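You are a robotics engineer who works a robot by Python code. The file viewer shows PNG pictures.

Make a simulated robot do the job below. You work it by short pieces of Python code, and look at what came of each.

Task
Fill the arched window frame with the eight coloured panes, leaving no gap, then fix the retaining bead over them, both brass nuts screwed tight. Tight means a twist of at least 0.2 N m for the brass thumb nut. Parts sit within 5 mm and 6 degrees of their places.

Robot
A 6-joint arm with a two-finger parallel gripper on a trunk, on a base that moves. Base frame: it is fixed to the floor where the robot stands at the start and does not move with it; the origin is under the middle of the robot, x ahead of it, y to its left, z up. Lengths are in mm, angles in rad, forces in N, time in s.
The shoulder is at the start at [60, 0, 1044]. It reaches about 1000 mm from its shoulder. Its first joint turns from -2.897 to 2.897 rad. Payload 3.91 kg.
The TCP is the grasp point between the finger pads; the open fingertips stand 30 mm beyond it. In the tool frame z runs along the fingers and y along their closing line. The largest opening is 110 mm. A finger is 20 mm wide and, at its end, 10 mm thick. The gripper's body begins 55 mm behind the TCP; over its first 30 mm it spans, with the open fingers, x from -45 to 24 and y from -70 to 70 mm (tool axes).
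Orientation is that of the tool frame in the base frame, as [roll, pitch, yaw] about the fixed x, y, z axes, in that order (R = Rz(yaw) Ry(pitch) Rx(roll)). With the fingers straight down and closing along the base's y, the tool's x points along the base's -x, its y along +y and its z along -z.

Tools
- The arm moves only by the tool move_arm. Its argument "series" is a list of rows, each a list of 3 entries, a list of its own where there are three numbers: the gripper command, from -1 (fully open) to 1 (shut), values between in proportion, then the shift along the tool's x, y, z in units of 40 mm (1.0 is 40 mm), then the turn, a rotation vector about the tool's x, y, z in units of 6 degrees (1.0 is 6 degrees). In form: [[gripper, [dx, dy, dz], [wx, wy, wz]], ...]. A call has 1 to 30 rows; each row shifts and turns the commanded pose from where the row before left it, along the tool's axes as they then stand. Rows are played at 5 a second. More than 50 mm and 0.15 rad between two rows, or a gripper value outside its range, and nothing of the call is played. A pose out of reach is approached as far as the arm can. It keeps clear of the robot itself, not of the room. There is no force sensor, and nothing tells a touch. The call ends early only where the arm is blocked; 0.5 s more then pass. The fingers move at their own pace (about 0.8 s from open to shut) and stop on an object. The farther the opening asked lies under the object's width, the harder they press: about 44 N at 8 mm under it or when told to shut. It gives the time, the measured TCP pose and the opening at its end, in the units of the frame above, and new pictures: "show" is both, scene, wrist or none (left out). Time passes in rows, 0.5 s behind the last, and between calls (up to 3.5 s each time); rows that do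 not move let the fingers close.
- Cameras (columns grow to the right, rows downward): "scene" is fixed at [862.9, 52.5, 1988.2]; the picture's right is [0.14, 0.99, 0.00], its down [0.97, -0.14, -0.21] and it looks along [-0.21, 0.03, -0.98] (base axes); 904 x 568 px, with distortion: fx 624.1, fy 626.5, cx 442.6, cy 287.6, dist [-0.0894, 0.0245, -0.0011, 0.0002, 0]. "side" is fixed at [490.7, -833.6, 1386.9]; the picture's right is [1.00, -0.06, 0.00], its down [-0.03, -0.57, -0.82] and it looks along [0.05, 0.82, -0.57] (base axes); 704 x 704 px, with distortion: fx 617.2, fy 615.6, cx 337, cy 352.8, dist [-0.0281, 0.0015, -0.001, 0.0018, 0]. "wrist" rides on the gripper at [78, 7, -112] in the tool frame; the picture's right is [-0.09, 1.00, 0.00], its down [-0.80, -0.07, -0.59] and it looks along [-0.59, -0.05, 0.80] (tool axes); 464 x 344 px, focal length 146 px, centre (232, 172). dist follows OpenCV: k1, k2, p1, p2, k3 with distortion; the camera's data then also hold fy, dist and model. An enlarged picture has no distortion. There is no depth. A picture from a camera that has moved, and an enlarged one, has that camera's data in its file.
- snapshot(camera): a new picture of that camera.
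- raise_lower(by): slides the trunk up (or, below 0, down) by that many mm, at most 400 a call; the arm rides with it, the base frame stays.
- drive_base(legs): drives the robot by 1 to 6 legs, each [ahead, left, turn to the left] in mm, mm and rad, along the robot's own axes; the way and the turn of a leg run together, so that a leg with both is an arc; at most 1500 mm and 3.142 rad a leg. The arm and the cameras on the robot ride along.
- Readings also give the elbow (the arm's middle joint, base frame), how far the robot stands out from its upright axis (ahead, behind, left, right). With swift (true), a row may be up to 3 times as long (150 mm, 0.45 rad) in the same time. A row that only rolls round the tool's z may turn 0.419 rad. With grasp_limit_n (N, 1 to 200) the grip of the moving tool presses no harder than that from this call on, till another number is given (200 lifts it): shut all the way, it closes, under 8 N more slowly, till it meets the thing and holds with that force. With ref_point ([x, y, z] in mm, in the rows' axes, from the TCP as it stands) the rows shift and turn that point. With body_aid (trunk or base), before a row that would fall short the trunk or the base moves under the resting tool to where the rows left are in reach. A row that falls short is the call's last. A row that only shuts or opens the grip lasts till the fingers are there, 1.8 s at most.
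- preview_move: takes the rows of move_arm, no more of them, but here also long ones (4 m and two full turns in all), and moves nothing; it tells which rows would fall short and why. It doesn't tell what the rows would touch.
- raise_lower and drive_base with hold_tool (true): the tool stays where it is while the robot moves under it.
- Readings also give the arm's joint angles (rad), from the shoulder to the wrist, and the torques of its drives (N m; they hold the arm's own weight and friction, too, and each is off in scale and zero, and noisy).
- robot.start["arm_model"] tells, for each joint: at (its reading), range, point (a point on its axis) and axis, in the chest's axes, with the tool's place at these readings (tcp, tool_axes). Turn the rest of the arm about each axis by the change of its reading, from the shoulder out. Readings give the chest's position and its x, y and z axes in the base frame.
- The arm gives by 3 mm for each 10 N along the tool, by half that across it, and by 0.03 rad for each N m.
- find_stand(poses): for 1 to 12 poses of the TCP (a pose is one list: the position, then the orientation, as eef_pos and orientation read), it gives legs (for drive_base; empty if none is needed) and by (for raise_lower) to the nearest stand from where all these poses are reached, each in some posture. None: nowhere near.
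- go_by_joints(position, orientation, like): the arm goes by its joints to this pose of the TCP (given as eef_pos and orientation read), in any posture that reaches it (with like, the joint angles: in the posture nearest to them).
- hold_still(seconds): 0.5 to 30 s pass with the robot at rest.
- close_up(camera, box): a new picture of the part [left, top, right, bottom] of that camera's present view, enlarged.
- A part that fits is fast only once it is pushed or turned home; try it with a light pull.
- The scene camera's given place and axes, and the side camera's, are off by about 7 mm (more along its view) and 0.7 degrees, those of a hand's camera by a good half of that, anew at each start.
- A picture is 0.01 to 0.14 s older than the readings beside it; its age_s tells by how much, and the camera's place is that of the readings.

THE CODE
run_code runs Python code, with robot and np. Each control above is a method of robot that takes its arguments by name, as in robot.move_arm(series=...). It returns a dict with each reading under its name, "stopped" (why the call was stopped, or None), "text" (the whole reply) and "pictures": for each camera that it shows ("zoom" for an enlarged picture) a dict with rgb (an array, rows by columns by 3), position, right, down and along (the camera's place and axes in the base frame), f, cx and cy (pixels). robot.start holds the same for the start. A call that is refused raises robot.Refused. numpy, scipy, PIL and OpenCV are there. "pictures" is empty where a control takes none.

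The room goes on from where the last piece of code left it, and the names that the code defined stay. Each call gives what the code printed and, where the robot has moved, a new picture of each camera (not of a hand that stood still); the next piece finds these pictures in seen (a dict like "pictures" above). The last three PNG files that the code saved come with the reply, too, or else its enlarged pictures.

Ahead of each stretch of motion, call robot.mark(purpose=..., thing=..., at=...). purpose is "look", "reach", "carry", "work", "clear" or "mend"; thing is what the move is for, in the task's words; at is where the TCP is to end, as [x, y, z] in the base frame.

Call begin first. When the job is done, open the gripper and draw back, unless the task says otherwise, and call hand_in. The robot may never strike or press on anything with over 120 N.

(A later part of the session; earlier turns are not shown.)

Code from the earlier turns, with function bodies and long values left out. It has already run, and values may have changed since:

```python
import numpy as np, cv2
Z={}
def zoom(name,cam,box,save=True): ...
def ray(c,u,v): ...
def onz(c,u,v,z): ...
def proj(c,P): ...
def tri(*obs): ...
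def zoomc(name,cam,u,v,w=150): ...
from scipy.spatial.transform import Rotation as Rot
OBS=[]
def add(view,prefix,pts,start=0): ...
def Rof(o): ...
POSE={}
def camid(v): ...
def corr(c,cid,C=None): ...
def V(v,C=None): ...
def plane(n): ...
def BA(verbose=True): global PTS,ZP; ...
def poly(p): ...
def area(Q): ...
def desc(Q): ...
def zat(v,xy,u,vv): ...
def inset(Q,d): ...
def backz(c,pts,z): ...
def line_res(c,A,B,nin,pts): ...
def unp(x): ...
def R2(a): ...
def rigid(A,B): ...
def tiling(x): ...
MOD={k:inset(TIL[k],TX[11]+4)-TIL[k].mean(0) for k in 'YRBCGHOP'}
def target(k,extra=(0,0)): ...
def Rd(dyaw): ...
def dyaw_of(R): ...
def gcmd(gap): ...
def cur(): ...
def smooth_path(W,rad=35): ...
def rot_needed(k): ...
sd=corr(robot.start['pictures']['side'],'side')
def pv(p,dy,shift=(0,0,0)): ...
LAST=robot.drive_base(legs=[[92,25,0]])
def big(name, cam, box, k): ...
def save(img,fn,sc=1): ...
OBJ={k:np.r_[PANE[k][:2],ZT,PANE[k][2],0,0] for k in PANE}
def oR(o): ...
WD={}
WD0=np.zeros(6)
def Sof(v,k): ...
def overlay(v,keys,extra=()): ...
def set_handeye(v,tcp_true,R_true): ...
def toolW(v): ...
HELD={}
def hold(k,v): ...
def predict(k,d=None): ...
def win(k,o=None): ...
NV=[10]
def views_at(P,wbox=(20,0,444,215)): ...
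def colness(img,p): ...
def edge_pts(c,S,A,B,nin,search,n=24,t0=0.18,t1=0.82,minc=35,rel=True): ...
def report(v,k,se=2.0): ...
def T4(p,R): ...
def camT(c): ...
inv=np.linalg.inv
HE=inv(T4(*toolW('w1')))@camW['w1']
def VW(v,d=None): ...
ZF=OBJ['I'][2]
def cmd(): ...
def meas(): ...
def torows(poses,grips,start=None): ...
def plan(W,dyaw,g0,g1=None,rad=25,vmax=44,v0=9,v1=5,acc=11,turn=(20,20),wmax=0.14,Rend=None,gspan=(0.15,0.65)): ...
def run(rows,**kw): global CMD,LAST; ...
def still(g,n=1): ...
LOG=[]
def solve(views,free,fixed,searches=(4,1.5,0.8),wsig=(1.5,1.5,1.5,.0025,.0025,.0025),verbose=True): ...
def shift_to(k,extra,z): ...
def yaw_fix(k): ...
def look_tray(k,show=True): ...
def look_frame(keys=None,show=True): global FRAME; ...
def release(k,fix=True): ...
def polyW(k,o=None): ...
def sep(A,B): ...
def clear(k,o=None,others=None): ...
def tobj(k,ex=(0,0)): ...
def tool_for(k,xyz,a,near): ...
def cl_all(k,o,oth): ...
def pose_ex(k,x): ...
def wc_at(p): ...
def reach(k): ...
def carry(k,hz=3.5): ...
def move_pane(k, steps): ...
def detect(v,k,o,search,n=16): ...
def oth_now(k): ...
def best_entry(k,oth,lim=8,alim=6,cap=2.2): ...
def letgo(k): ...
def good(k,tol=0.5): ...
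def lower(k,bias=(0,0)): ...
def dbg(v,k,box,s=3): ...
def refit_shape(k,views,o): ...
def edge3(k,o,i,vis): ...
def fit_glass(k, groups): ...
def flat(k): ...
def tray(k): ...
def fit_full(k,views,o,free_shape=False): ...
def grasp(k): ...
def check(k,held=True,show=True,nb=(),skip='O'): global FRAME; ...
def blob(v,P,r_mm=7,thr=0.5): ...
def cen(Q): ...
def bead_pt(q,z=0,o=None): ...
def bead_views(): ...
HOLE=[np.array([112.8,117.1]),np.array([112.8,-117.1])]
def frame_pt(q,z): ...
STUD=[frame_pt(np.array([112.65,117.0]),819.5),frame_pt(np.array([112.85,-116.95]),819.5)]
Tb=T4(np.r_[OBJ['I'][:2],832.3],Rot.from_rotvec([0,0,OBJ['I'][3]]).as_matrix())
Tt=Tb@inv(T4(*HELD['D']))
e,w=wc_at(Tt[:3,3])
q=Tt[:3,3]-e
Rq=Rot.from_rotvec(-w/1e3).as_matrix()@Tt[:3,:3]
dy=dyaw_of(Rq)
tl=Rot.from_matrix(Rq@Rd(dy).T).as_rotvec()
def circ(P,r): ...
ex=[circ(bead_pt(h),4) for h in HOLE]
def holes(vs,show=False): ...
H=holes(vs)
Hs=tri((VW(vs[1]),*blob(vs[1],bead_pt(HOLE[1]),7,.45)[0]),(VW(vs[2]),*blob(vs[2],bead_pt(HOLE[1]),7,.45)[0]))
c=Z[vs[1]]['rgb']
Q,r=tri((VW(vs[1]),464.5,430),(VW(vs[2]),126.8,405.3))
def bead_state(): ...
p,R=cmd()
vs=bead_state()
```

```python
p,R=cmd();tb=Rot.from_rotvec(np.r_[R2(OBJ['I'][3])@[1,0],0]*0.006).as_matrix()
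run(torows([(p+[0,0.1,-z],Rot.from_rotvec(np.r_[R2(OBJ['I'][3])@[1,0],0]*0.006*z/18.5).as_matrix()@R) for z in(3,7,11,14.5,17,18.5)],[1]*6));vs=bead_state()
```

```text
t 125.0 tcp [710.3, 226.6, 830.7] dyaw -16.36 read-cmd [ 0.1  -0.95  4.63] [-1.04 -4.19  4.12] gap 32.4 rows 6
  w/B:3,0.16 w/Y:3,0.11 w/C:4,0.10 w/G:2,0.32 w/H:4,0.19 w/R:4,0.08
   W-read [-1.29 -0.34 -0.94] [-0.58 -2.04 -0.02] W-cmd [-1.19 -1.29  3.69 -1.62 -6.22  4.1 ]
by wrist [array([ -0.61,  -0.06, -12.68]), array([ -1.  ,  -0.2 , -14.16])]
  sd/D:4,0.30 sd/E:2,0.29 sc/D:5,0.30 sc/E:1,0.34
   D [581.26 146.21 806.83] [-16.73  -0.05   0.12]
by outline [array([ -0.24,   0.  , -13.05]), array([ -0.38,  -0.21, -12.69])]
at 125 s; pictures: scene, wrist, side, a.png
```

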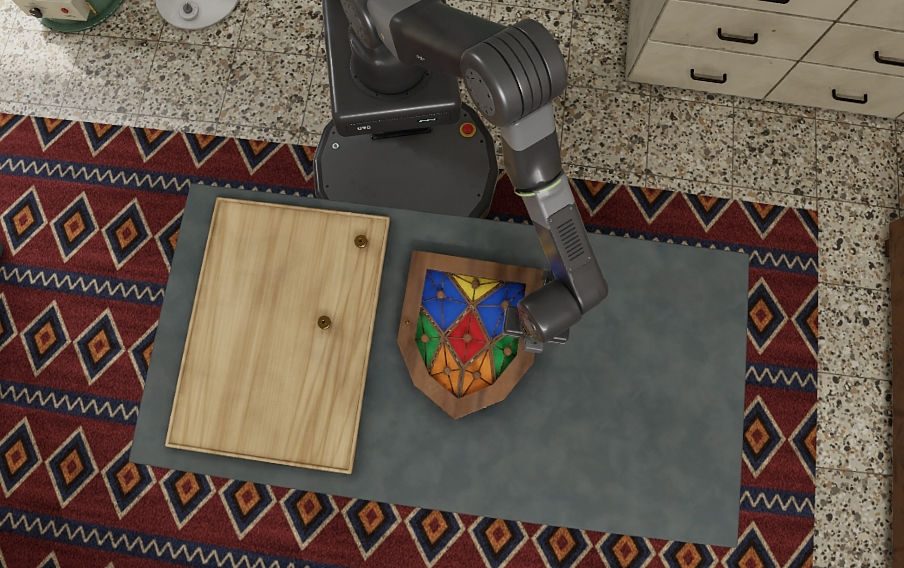

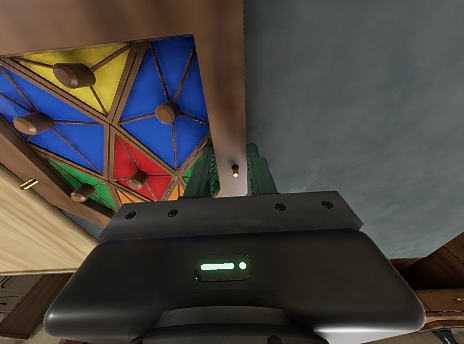

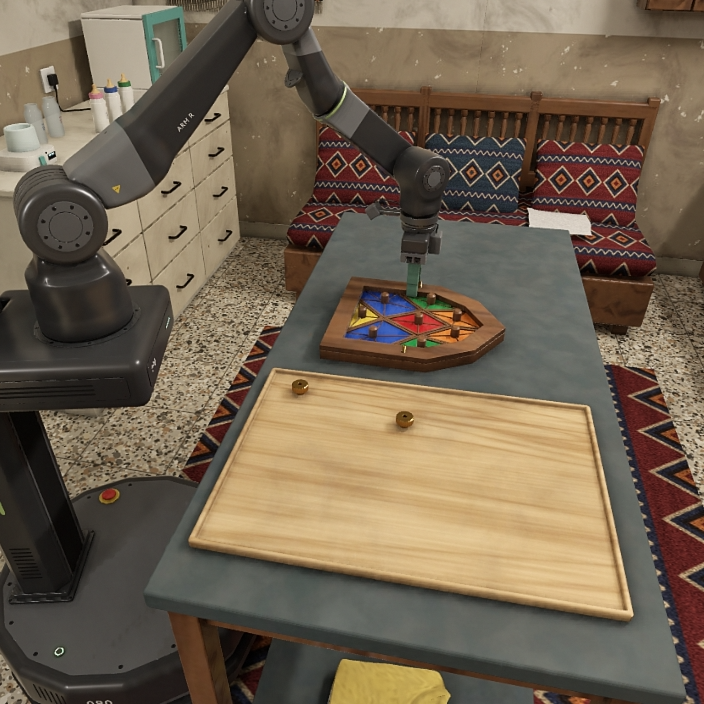

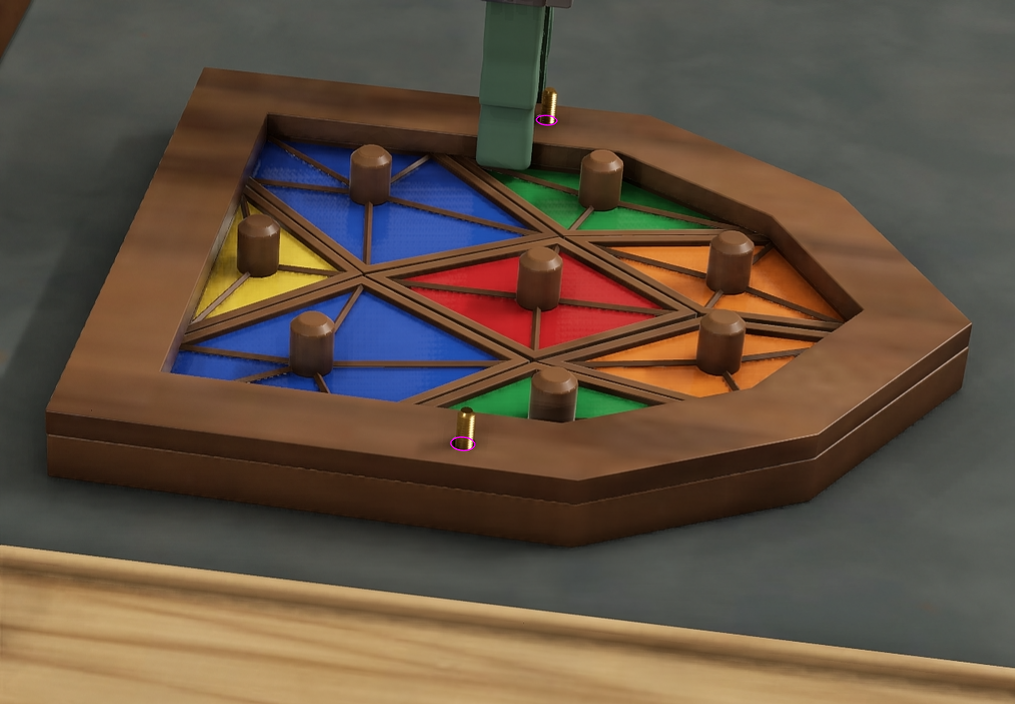

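```python
print(LAST['joint torques'])
p,R=cmd();robot.mark(purpose='clear',thing='retaining bead',at=[p[0],p[1],p[2]+45]);run(still(gcmd(46)));print(LAST['joint torques'])
NUT=[tri(*[(V(v),a,b) for m,v,a,b in OBS if m==n])[0] for n in('N0','N1')];print(NUT)
GN=gcmd(44)
def reach_nut(i,dy,ztrav=880):
    p,R=cmd();h=np.r_[NUT[i][:2],NUT[i][2]+30+10];e,w=wc_at(h);h=h-e
    robot.mark(purpose='reach',thing='brass thumb nut',at=[h[0],h[1],823.])
    run(plan([[p[0],p[1],ztrav],[h[0],h[1],ztrav],h],dy,GN,rad=[20,22],turn=(30,14),v0=8,v1=6,Rend=-w*[1e-3,1e-3,0]))
reach_nut(1,70)
NV[0]+=1;n=NV[0];big(f'sd_{n}','side',[315,270,510,375],6);big(f'sc_{n}','scene',[392,245,552,425],5);fb=[f'sd_{n}',f'sc_{n}']
zoom('wn','wrist',[193,118,271,176]);POSE['wn']=cur();WD.pop('wn',None);zoomc('sd_n','side',404,405,118)
save(Z[fb[0]]['rgb'],'a.png');save(Z['wn']['rgb'],'b.png',2);save(Z['sd_n']['rgb'],'c.png')
print(proj(VW('wn'),NUT[1])*2,proj(VW('sd_n'),NUT[1]))
```

```text
[1.56, -24.01, -1.36, -6.17, -1.22, -0.03, -0.16]
t 125.8 tcp [709.6, 226.4, 827.9] dyaw -16.36 read-cmd [-0.6  -1.15  1.83] [-2.96 -3.62  4.13] gap 46.6 rows 1
[1.39, -25.82, -1.18, -6.21, -0.83, -0.19, -0.34]
[array([482.83, -69.84, 801.99]), array([ 634.14, -156.74,  801.54])]
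t 129.3 tcp [635.5, -154.7, 842.4] dyaw 70.28 read-cmd [1.06 0.82 0.51] [-4.09 -0.23  4.87] gap 43.6 rows 15
[[444.56 353.74]] [[356.28 418.21]]
at 129 s; pictures: scene, wrist, side, a.png, b.png, c.png
```

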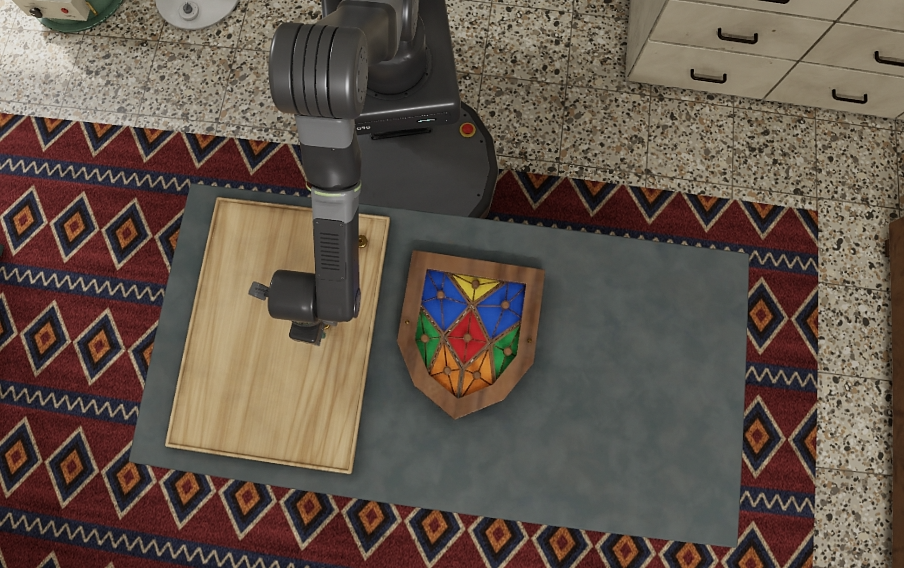

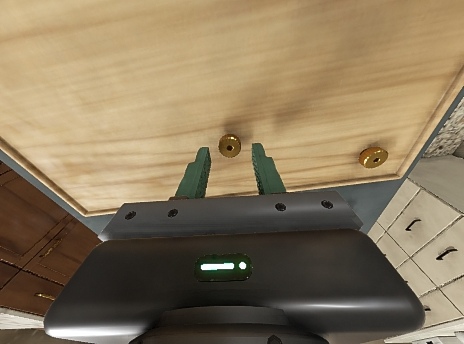

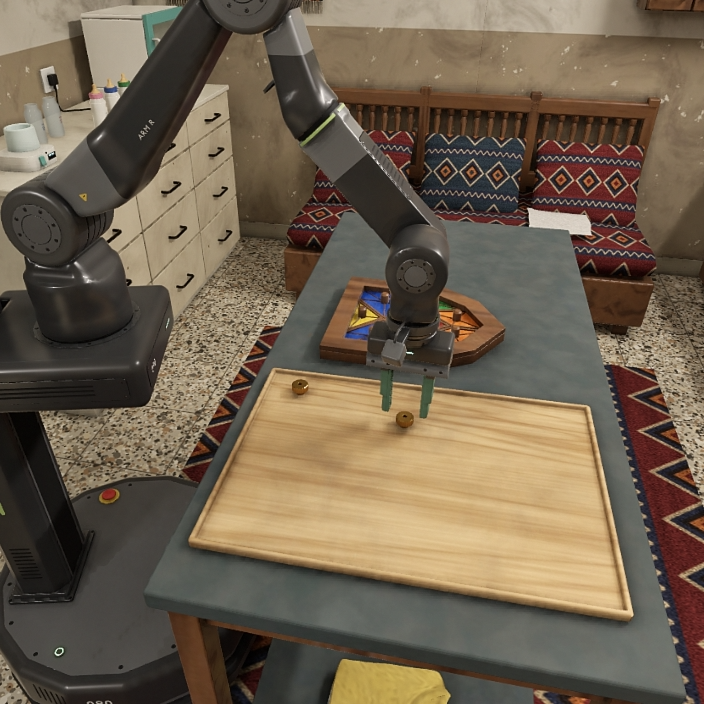

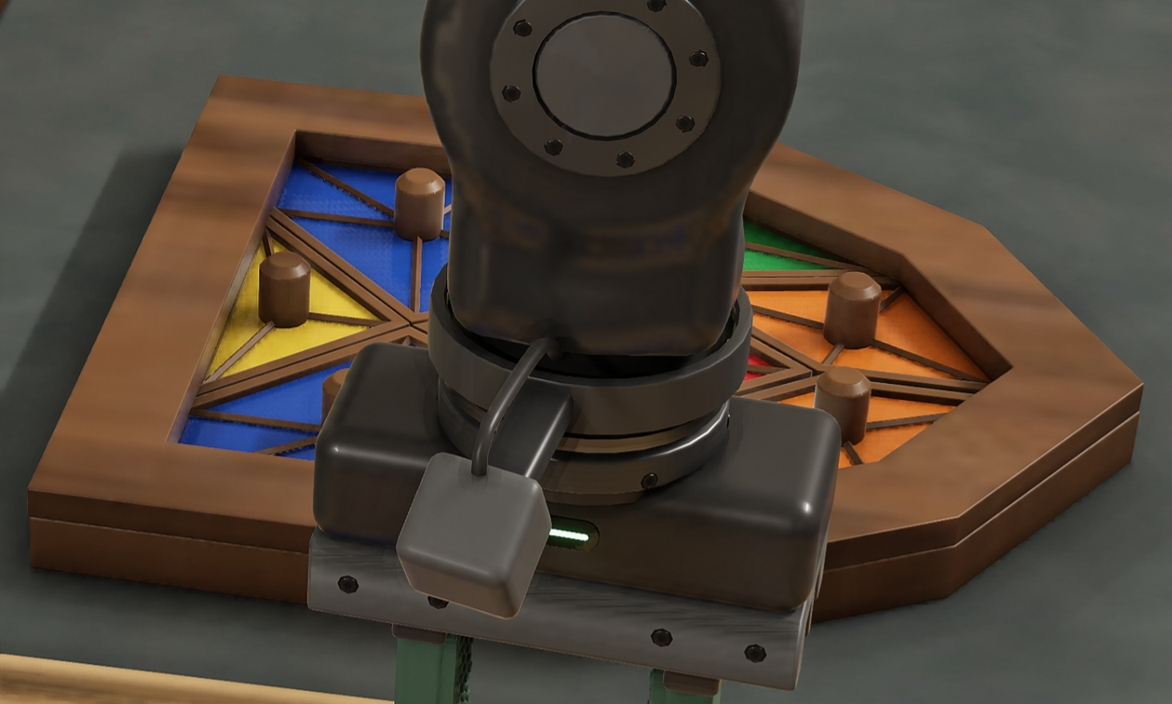

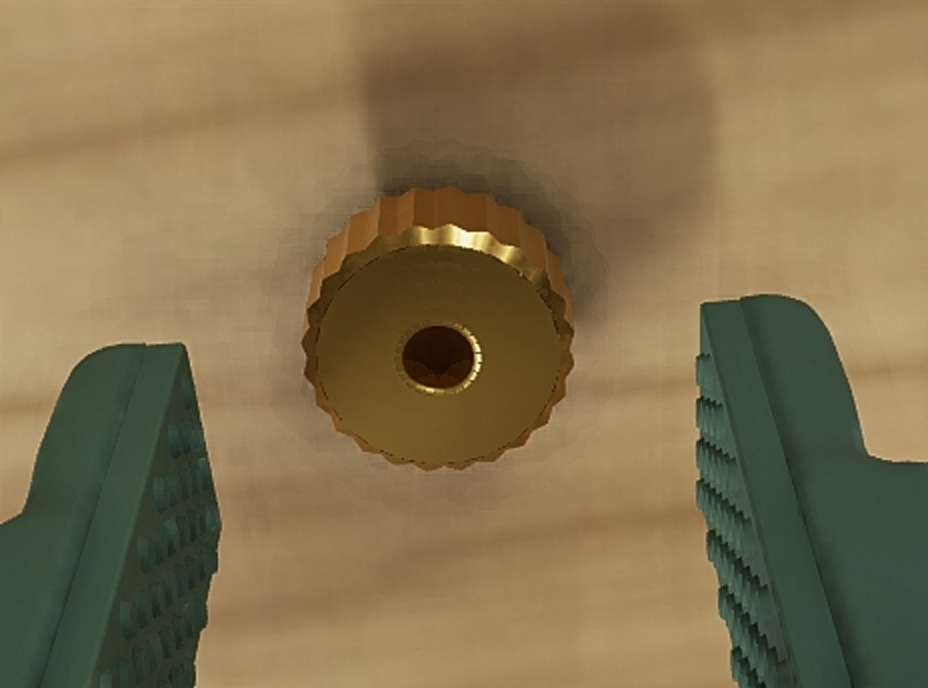

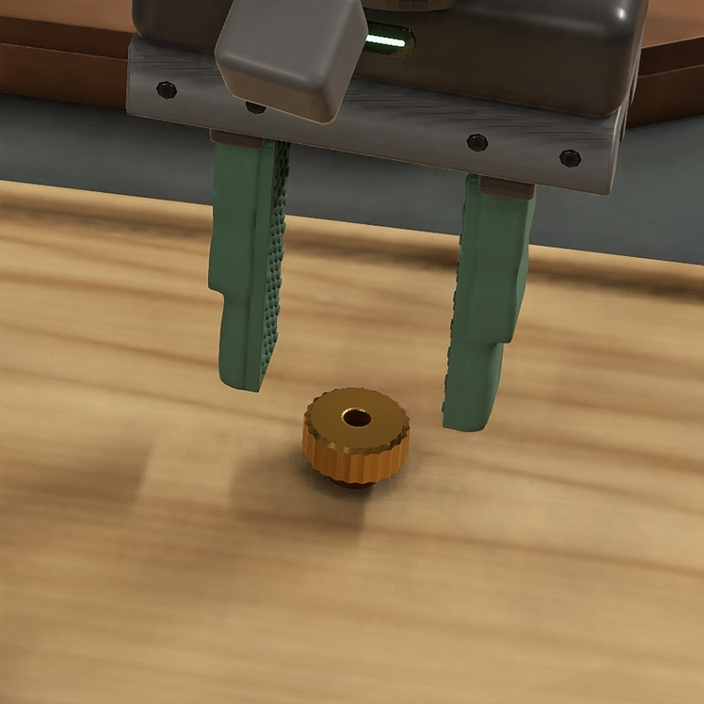

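```python
c0=frame_pt(MOD['F'][0],0);ca=frame_pt(MOD['F'][4],0)
print('now corner',[zat(fb[0],c0,*u).round(2) for u in[(29,489),(31,517),(31,568)]],'apex',[zat(fb[0],ca,*u).round(2) for u in[(1143,384),(1139,409),(1131,462)]])
av=f'sd_{NV[0]-3}';print('in air',[zat(av,c0,*u).round(2) for u in[(41,402),(41,423)]])
solve(fb,{'D':np.array([1,1,3,.01,.02,.02])},[],searches=(2.5,1.2,.8));print([bead_pt(h)-s for h,s in zip(HOLE,STUD)])
c=Z[fb[0]]['rgb'];save(np.hstack([c[470:590,15:135],c[370:490,1040:1160]]),'a.png',5)
c=Z[av]['rgb'];save(c[380:440,25:125],'b.png',6);save(Z['sd_bead']['rgb'][460:520,600:700],'c.png',6)
```

```text
now corner [np.float64(806.85), np.float64(797.33), np.float64(779.74)] apex [np.float64(806.33), np.float64(797.64), np.float64(779.01)]
in air [np.float64(834.26), np.float64(825.91)]
  sd/D:4,0.16 sc/D:5,0.24
   D [581.07 146.03 806.07] [-16.73   0.33  -0.03]
[array([ -0.44,  -0.18, -12.9 ]), array([ -0.59,  -0.39, -14.21])]
at 129 s; pictures: a.png, b.png, c.png
```

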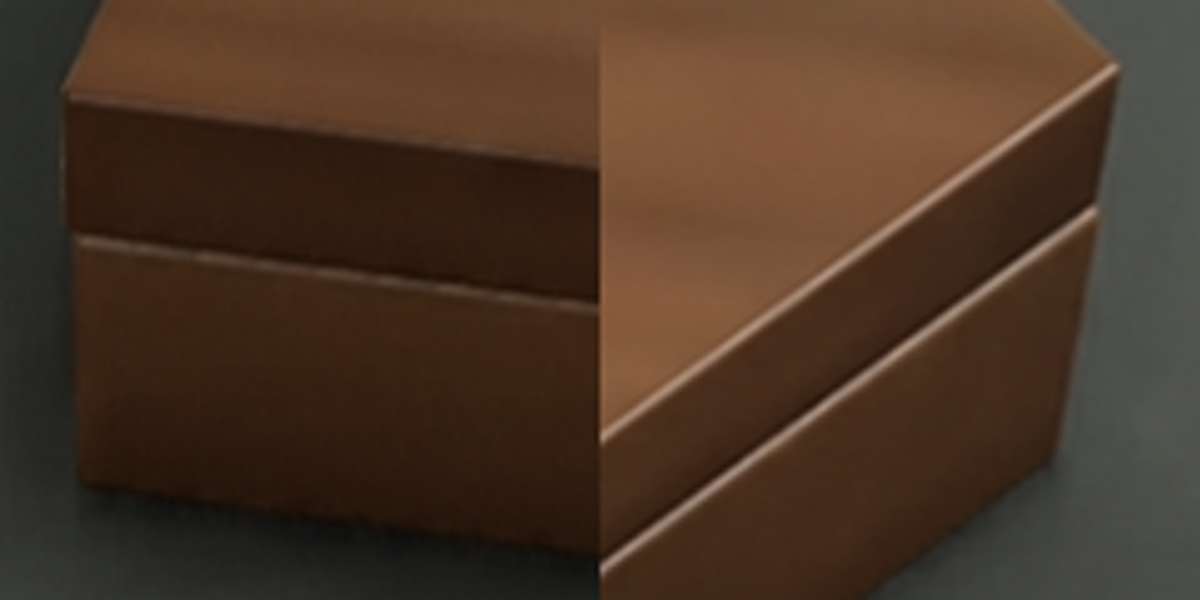

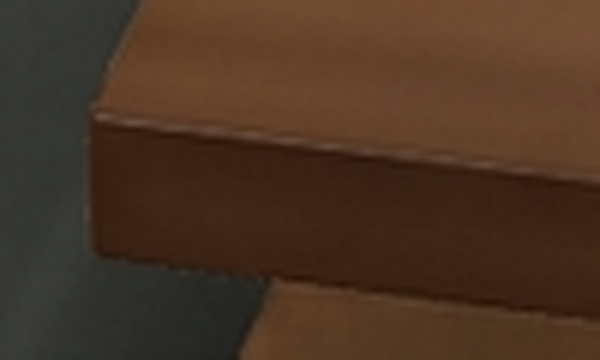

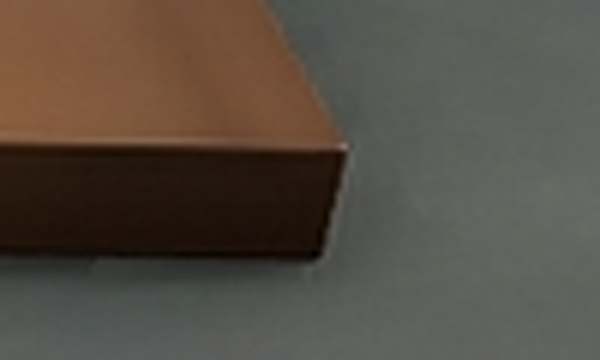

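```python
A=[];b=[];b2=[]
for v,Cm,e in LOG:
    R=Cm[:3,:3];d=(Cm[:3,3]-[650,0,840])/1000
    A.append(np.c_[np.eye(2),R[:2,:2],[-d[1],d[0]],d[:2]]);b.append(WD[v][:2]);b2.append(e[:2])
A=np.vstack(A)
for bb in(b,b2):
    bb=np.concatenate(bb);x=np.linalg.lstsq(A,bb,rcond=None)[0];s_=np.std(A@x-bb);print(x,'sd',s_,np.sqrt(np.diag(np.linalg.inv(A.T@A)))*s_)
print('mean W-read z',np.mean([WD[l[0]][2] for l in LOG]))
def in_tool(v,u,w,z):
    c=dict(Z[v]);c['position']=HE[:3,3];c['right'],c['down'],c['along']=HE[:3,:3].T;return onz(c,u,w,z)
p,R=meas();print('nut in tool',in_tool('wn',439/2,357/2,p[2]-0.3-NUT[1][2]),R.T@(NUT[1]-p-WD0[:3]))
print([in_tool('wn',u/2,w/2,30) for u,w in[(184,344),(702,303)]])
```

```text
[-1.23  0.03  0.22 -0.06 -1.55 -0.6 ] sd 0.5782067868595366 [0.12 0.12 0.11 0.11 0.41 0.41]
[-0.37 -1.2   0.25  0.01 -0.43 -1.  ] sd 0.811707727333654 [0.16 0.16 0.16 0.16 0.58 0.58]
mean W-read z -0.15214085611846137
nut in tool [ 1.19 -1.01 40.56] [ 1.33 -0.47 40.87]
[array([  9.82, -22.53,  30.  ]), array([ 9.81, 22.73, 30.  ])]
at 129 s; pictures: none, as the robot has not moved
```

```python
AX=np.array([-.2,.05])
def nut_in_tool(zt):
    zoom('wn','wrist',[193,125,271,183]);c=dict(Z['wn']);c['position']=HE[:3,3];c['right'],c['down'],c['along']=HE[:3,:3].T
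    u=proj(c,[0,0,zt])[0];r=42;x0,y0=int(u[0])-r,int(u[1])-r;g=Z['wn']['rgb'][y0:y0+2*r+1,x0:x0+2*r+1].astype(float).mean(2)
    m=(g<g.min()+.5*(np.median(g)-g.min())).astype(np.uint8);n,lab,st,cen_=cv2.connectedComponentsWithStats(m);i=1+np.argmax(st[1:,4])
    ct=max(cv2.findContours((lab==i).astype(np.uint8),cv2.RETR_EXTERNAL,cv2.CHAIN_APPROX_NONE)[0],key=len);(ex,ey),ax,_=cv2.fitEllipse(cv2.convexHull(ct))
    q=onz(c,ex+x0+.5,ey+y0+.5,zt);print(' nut px',round(ex+x0+.5,1),round(ey+y0+.5,1),np.round(ax,1),'in tool',q);return q
def grasp_nut(i,q):
    p,R=cmd();g=p+R@np.r_[q[:2]-AX,0];g[2]=p[2]-(q[2]-20)
    run(plan([g],dyaw_of(R),GN,v0=6,v1=3,vmax=8,acc=3))
    zt=0.5*(meas()[0][2]-0.15+cmd()[0][2]+wc_at(g)[0][2])-NUT[i][2];q=nut_in_tool(zt);d=q[:2]-AX
    rows=[[GN,[d[0]/40,d[1]/40,0],[0,0,0]]] if abs(d[0])>0.5 or abs(d[1])>1.2 else []
    run(rows+still(1),grasp_limit_n=20);return nut_in_tool(zt)
q=grasp_nut(1,np.array([1.25,-.8,40.7]))
zoomc('sd_n','side',404,405,118);save(Z['wn']['rgb'],'a.png',2);save(Z['sd_n']['rgb'][250:560,180:530],'b.png',2)
```

```text
t 130.3 tcp [636.0, -158.4, 820.6] dyaw 70.28 read-cmd [ 1.25 -1.23 -0.59] [-4.09 -0.23  4.87] gap 43.6 rows 4
 nut px 223.1 201.5 [32.2 38.9] in tool [-0.01 -0.27 19.11]
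t 132.2 tcp [635.3, -157.9, 822.0] dyaw 70.16 read-cmd [ 0.55 -0.73  0.81] [-0.73 -2.7   2.87] gap 24.9 rows 1
 nut px 225.6 205.8 [31.3 38.7] in tool [-0.92  0.07 19.11]
at 132 s; pictures: scene, wrist, side, a.png, b.png
```

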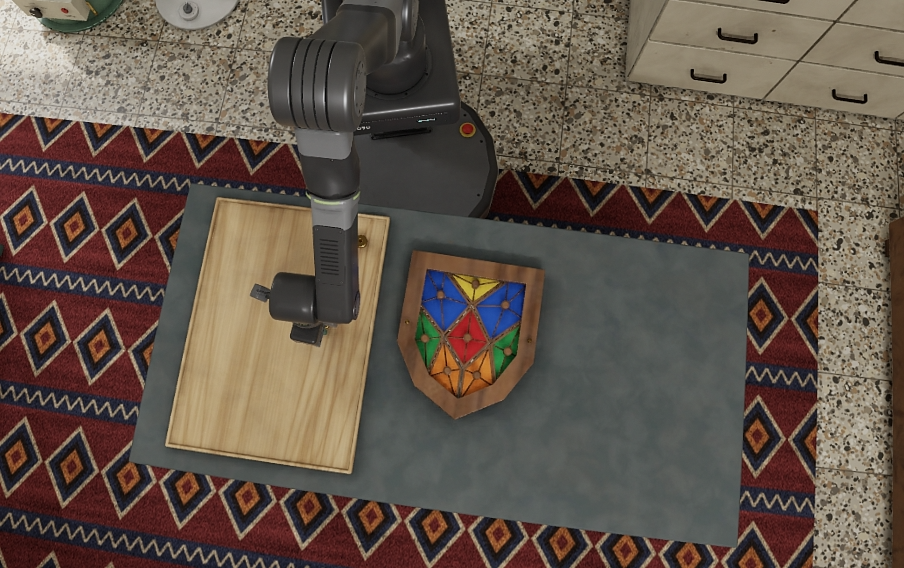

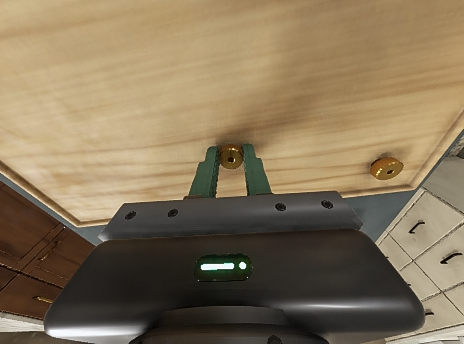

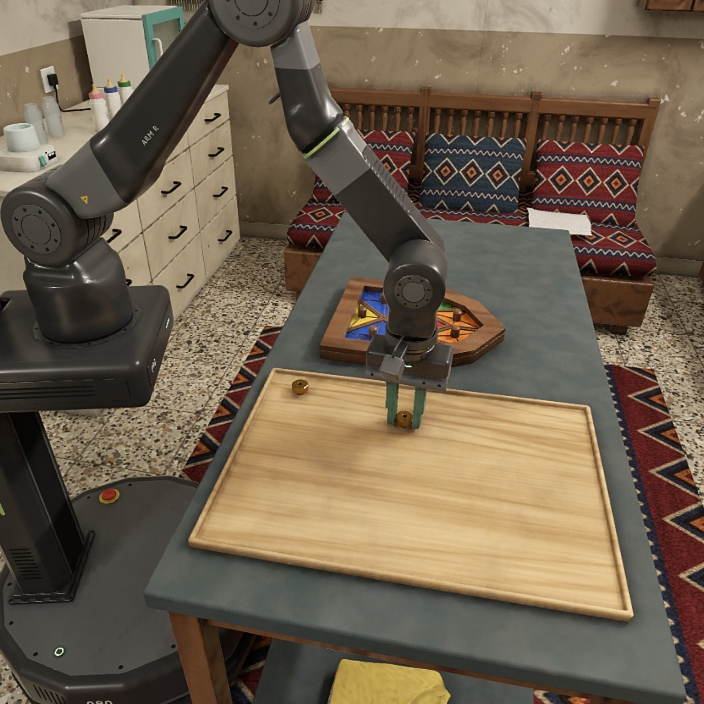

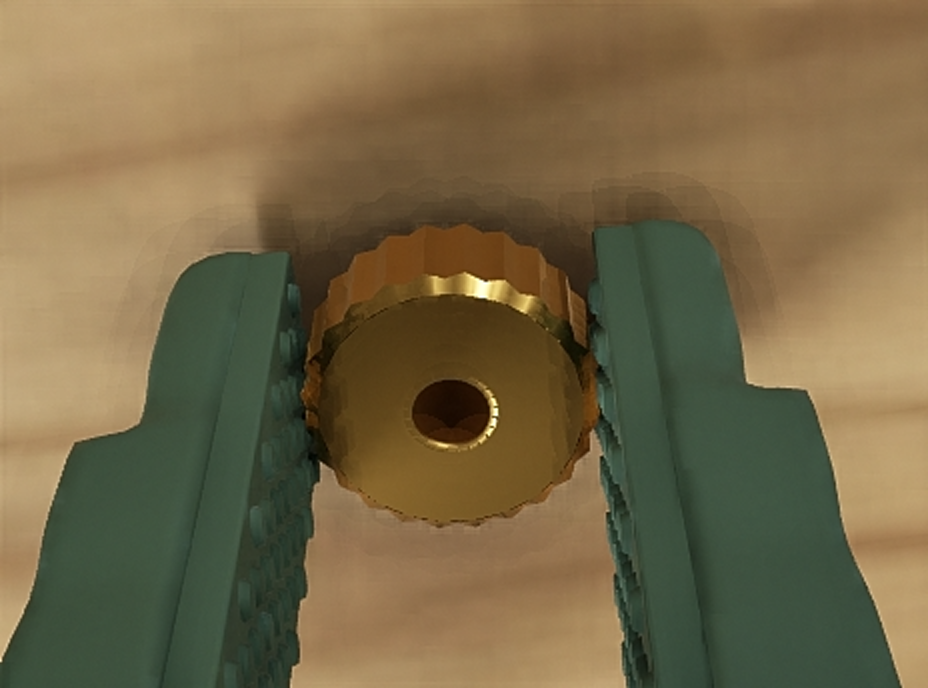

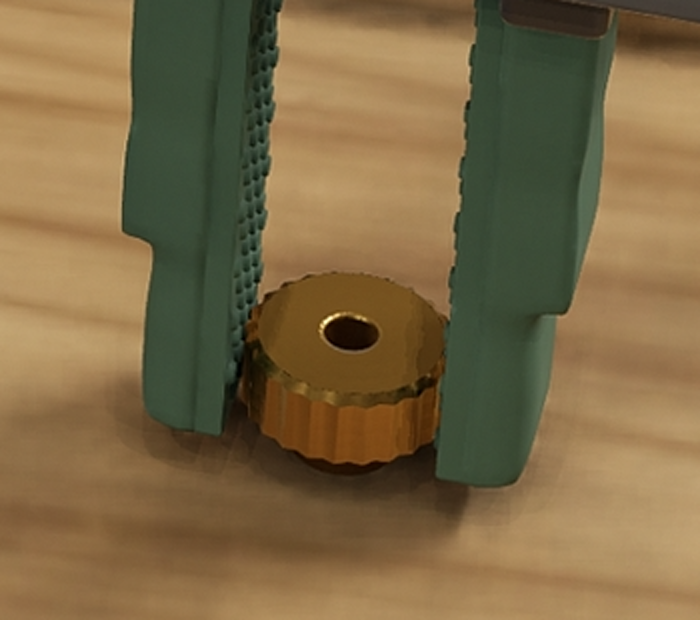

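```python
def carry_nut(j,q,dy):
    t=np.r_[q[:2],q[2]+16.0];g=np.r_[STUD[j][:2],819.8+4]-Rd(dy)@t;e,w=wc_at(g);g=g-e;p,R=cmd()
    robot.mark(purpose='carry',thing='brass thumb nut',at=[g[0],g[1],g[2]-6])
    run(plan([[p[0],p[1],878],[g[0],g[1],878],g],dy,1,rad=[28,12],turn=(20,14),v0=7,v1=3,Rend=-w*[1e-3,1e-3,0]));print(LAST['joint angles'],LAST['joint torques'])
def nut_state(j,zt,show=True):
    vs=views_at(STUD[j],wbox=(0,0,464,215));solve([vs[0]],{},list('BYCGHR'),searches=(3,1.5,.8))
    q=nut_in_tool(zt);p,R=toolW(vs[0]);top=p+R@q;bot=p+R@(q+[0,0,16]);print(' nut top',top,'bottom minus stud tip',bot-STUD[j],'tilt',np.degrees(R[:2,2]))
    u,v=proj(sd,STUD[j]+[0,0,5])[0];zoomc('sd_n','side',u,v,118);x,y=proj(V('sd_n'),STUD[j]+[0,0,5])[0].astype(int)
    img=cv2.resize(Z['sd_n']['rgb'][y-90:y+90,x-110:x+110],None,fx=4,fy=4,interpolation=cv2.INTER_CUBIC)
    for P,col in((top,(255,0,255)),(bot,(255,0,255)),(STUD[j],(0,255,255)),(np.r_[STUD[j][:2],806],(0,255,255))):
        a=(proj(V('sd_n'),P)[0]-[x-110,y-90])*4;cv2.drawMarker(img,(int(a[0]),int(a[1])),col,cv2.MARKER_CROSS,9,1)
    if show: save(img,'a.png');save(Z['wn']['rgb'],'b.png',1.5)
    return top,bot,vs
qn=np.array([-1.15,.05,19.5]);carry_nut(1,qn,161);top,bot,vs=nut_state(1,19.5)
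```

```text
t 135.6 tcp [657.2, 2.6, 861.1] dyaw 161.04 read-cmd [-0.32 -0.19  2.04] [ 3.78 -6.9   0.62] gap 24.9 rows 15
[-0.063, 0.887, 0.0, 1.501, 0.017, 0.757, -2.763] [1.56, -24.71, -1.39, -6.71, -0.82, 0.11, -0.3]
  w/B:4,0.29 w/Y:2,0.12 w/C:3,0.28 w/G:3,0.13 w/H:2,0.20 w/R:4,0.09
   W-read [-1.22 -0.06 -0.02] [-0.17  1.42  2.1 ] W-cmd [-1.53 -0.25  2.02  3.62 -5.48  2.71]
 nut px 225.5 205.6 [31.  38.3] in tool [-1.12  0.03 19.5 ]
 nut top [654.97   2.92 841.58] bottom minus stud tip [-0.96  1.15  6.08] tilt [0.15 0.13]
at 136 s; pictures: scene, wrist, side, a.png, b.png
```

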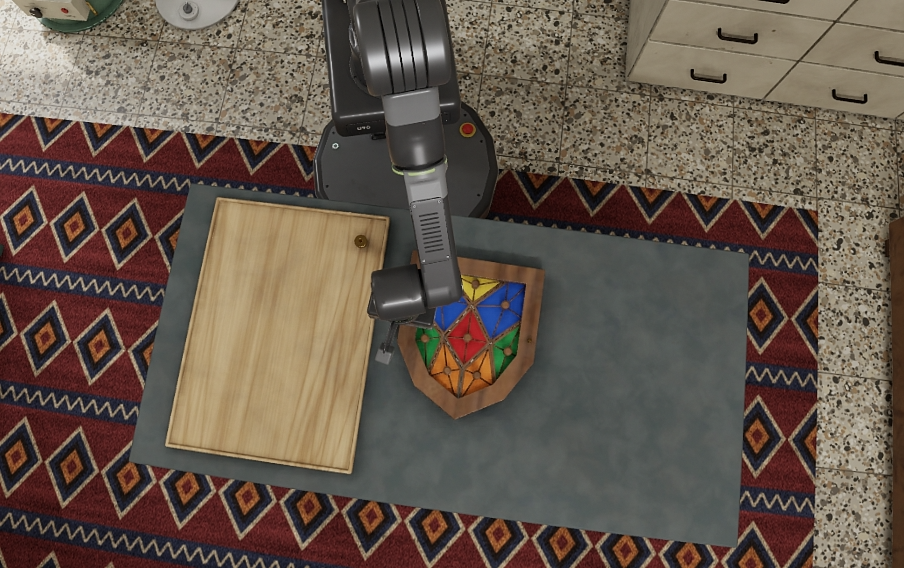

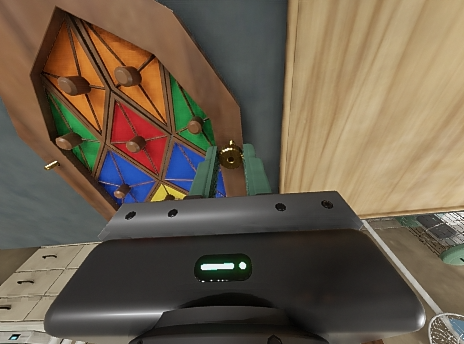

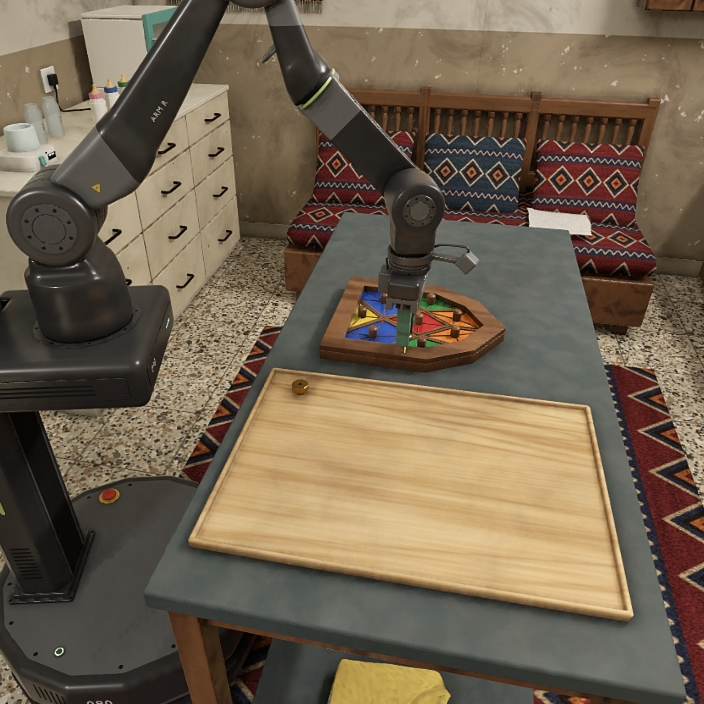

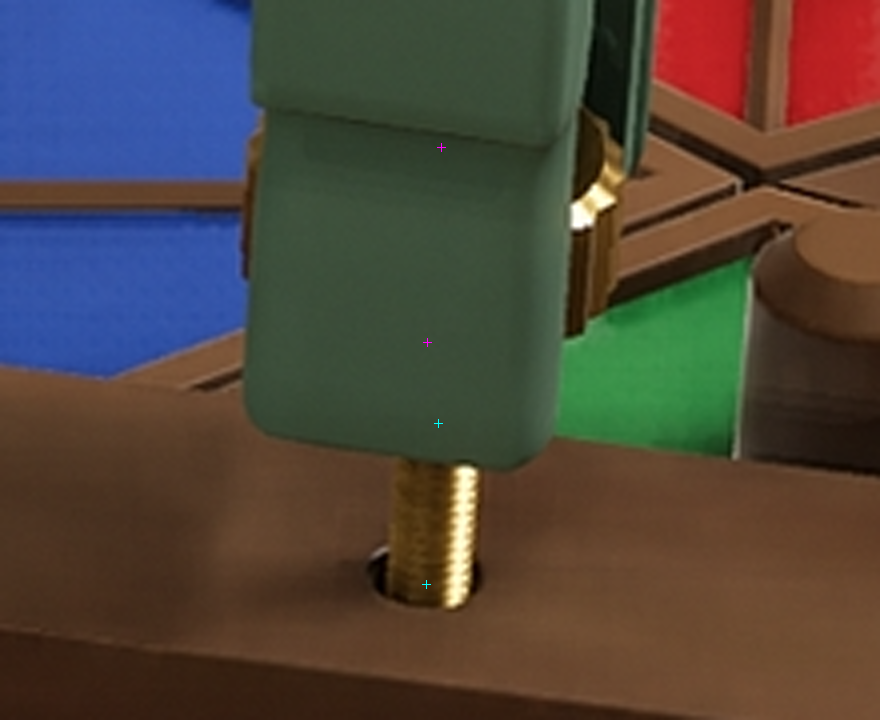

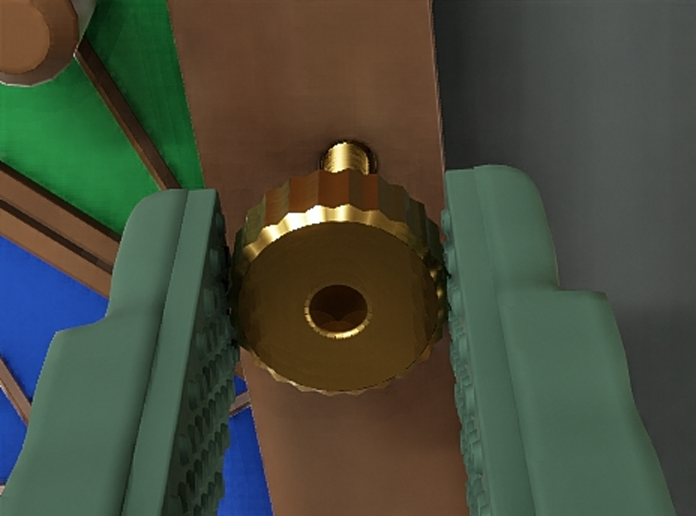

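```python
u=proj(VW(vs[0]),np.r_[STUD[1][:2],806])[0];print('stud base expected',(u-[Z[vs[0]]['cx'],Z[vs[0]]['cy']])/Z[vs[0]]['f']*Z['wn']['f']*1.5+np.array([Z['wn']['cx'],Z['wn']['cy']])*1.5)
STUD[1][0]+=0.25
p,R=cmd();run(torows([(p+[.8,-.9,-2.5],R),(p+[1.1,-1.2,-5],R)],[1,1]));top,bot,vs=nut_state(1,19.8)
```

```text
stud base expected [344.87 161.77]
t 136.2 tcp [658.6, 1.7, 856.8] dyaw 161.04 read-cmd [-0.02  0.11  2.74] [ 4.43 -5.01  0.61] gap 24.9 rows 2
  w/B:4,0.28 w/Y:2,0.14 w/C:3,0.31 w/G:3,0.11 w/H:2,0.27 w/R:4,0.08
   W-read [-0.98  0.02 -0.26] [-0.58  0.69  1.76] W-cmd [-1.    0.13  2.48  3.85 -4.32  2.37]
 nut px 225.4 205.6 [31. 38.] in tool [-1.3  -0.01 19.8 ]
 nut top [656.42   2.19 836.73] bottom minus stud tip [0.22 0.42 1.23] tilt [0.08 0.14]
at 136 s; pictures: scene, wrist, side, a.png, b.png
```

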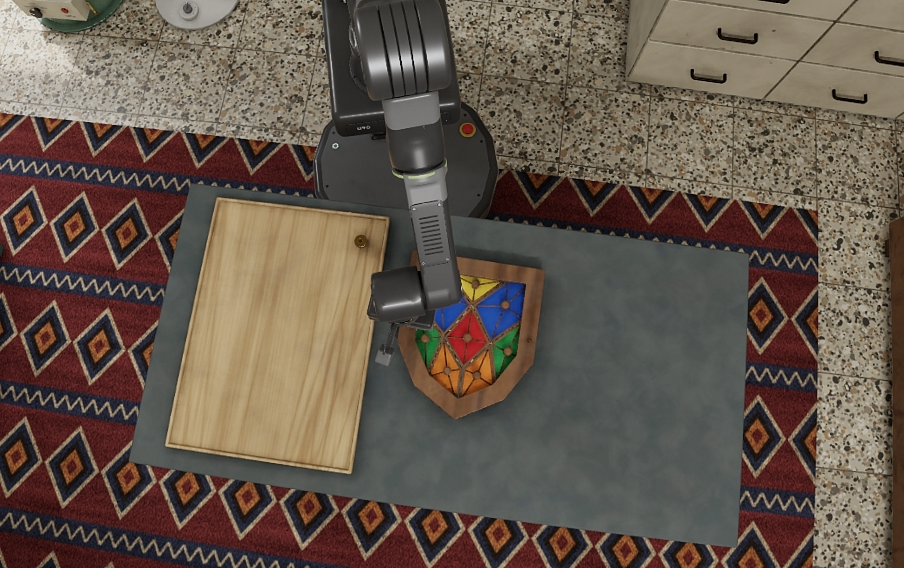

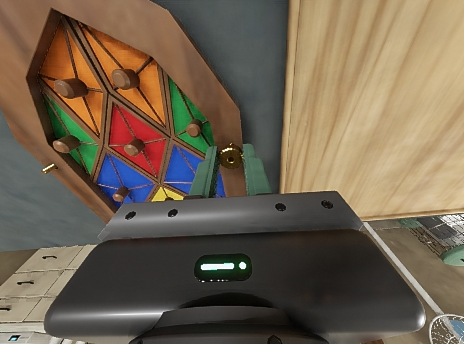

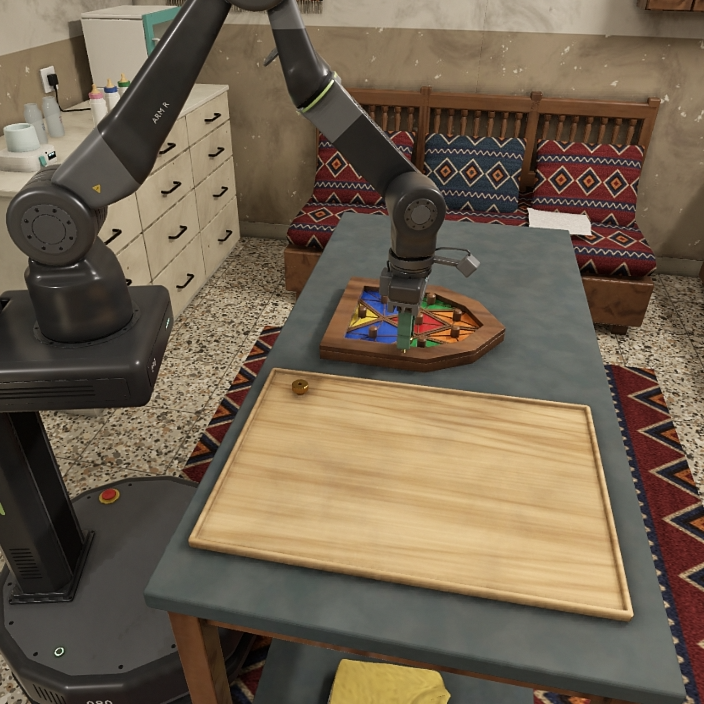

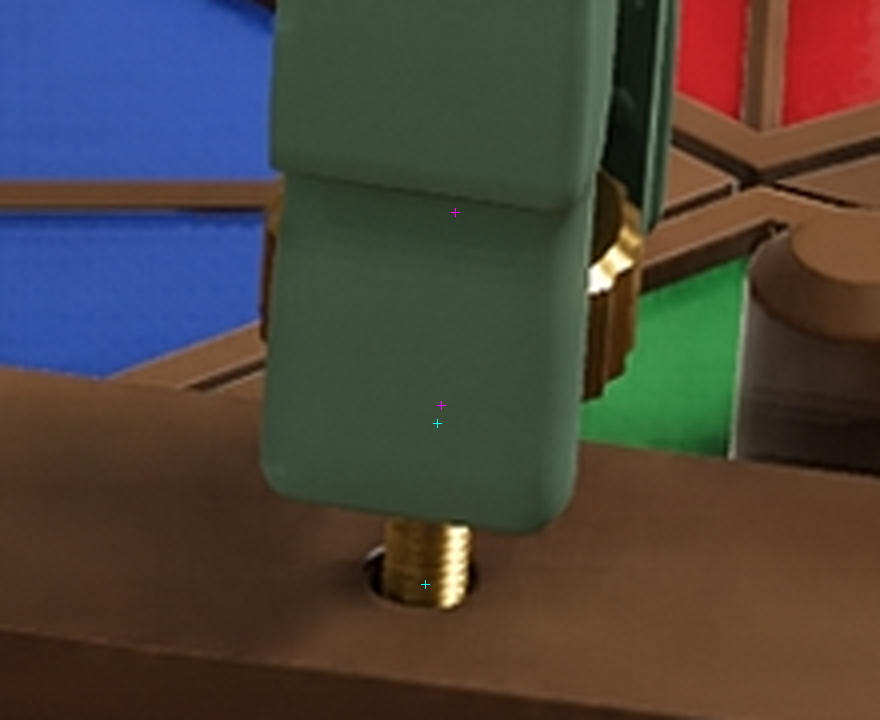

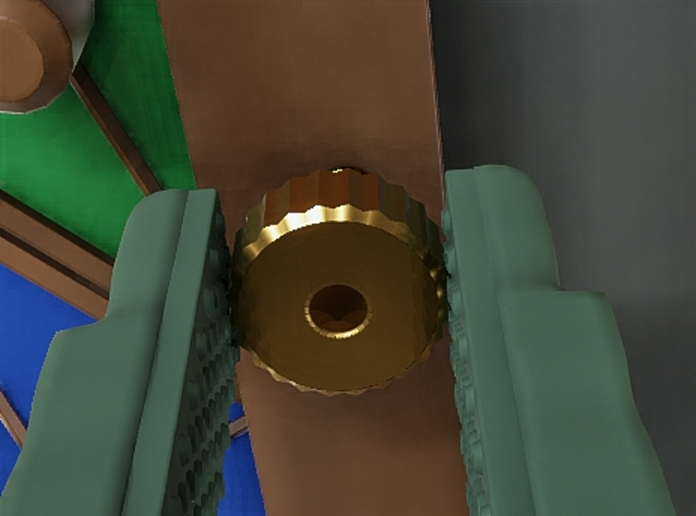

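```python
STUD[1][1]-=0.3
p,R=cmd();run(torows([(p+[-.1,-.7,-1.2],R),(p+[-.1,-.7,-2.8],R),(p+[-.1,-.7,-4.2],R)],[1]*3));print(LAST['joint torques']);top,bot,vs=nut_state(1,19.8)
```

```text
t 137.1 tcp [658.9, 0.4, 852.4] dyaw 161.21 read-cmd [ 0.38 -0.49  2.54] [ 8.22 -6.3   3.61] gap 24.9 rows 3
[3.16, -23.64, -1.28, -7.2, -1.33, -0.27, -0.36]
  w/B:5,0.34 w/Y:2,0.17 w/C:3,0.33 w/G:3,0.15 w/H:3,0.25 w/R:4,0.11
   W-read [-1.26 -0.03 -0.61] [-0.57  2.57 -0.39] W-cmd [-0.88 -0.52  1.94  7.66 -3.73  3.21]
 nut px 223.9 203.8 [26.2 37.7] in tool [-0.91 -0.23 19.8 ]
 nut top [656.87   1.   832.  ] bottom minus stud tip [ 0.66 -0.41 -3.5 ] tilt [0.05 0.36]
at 137 s; pictures: scene, wrist, side, a.png, b.png
```

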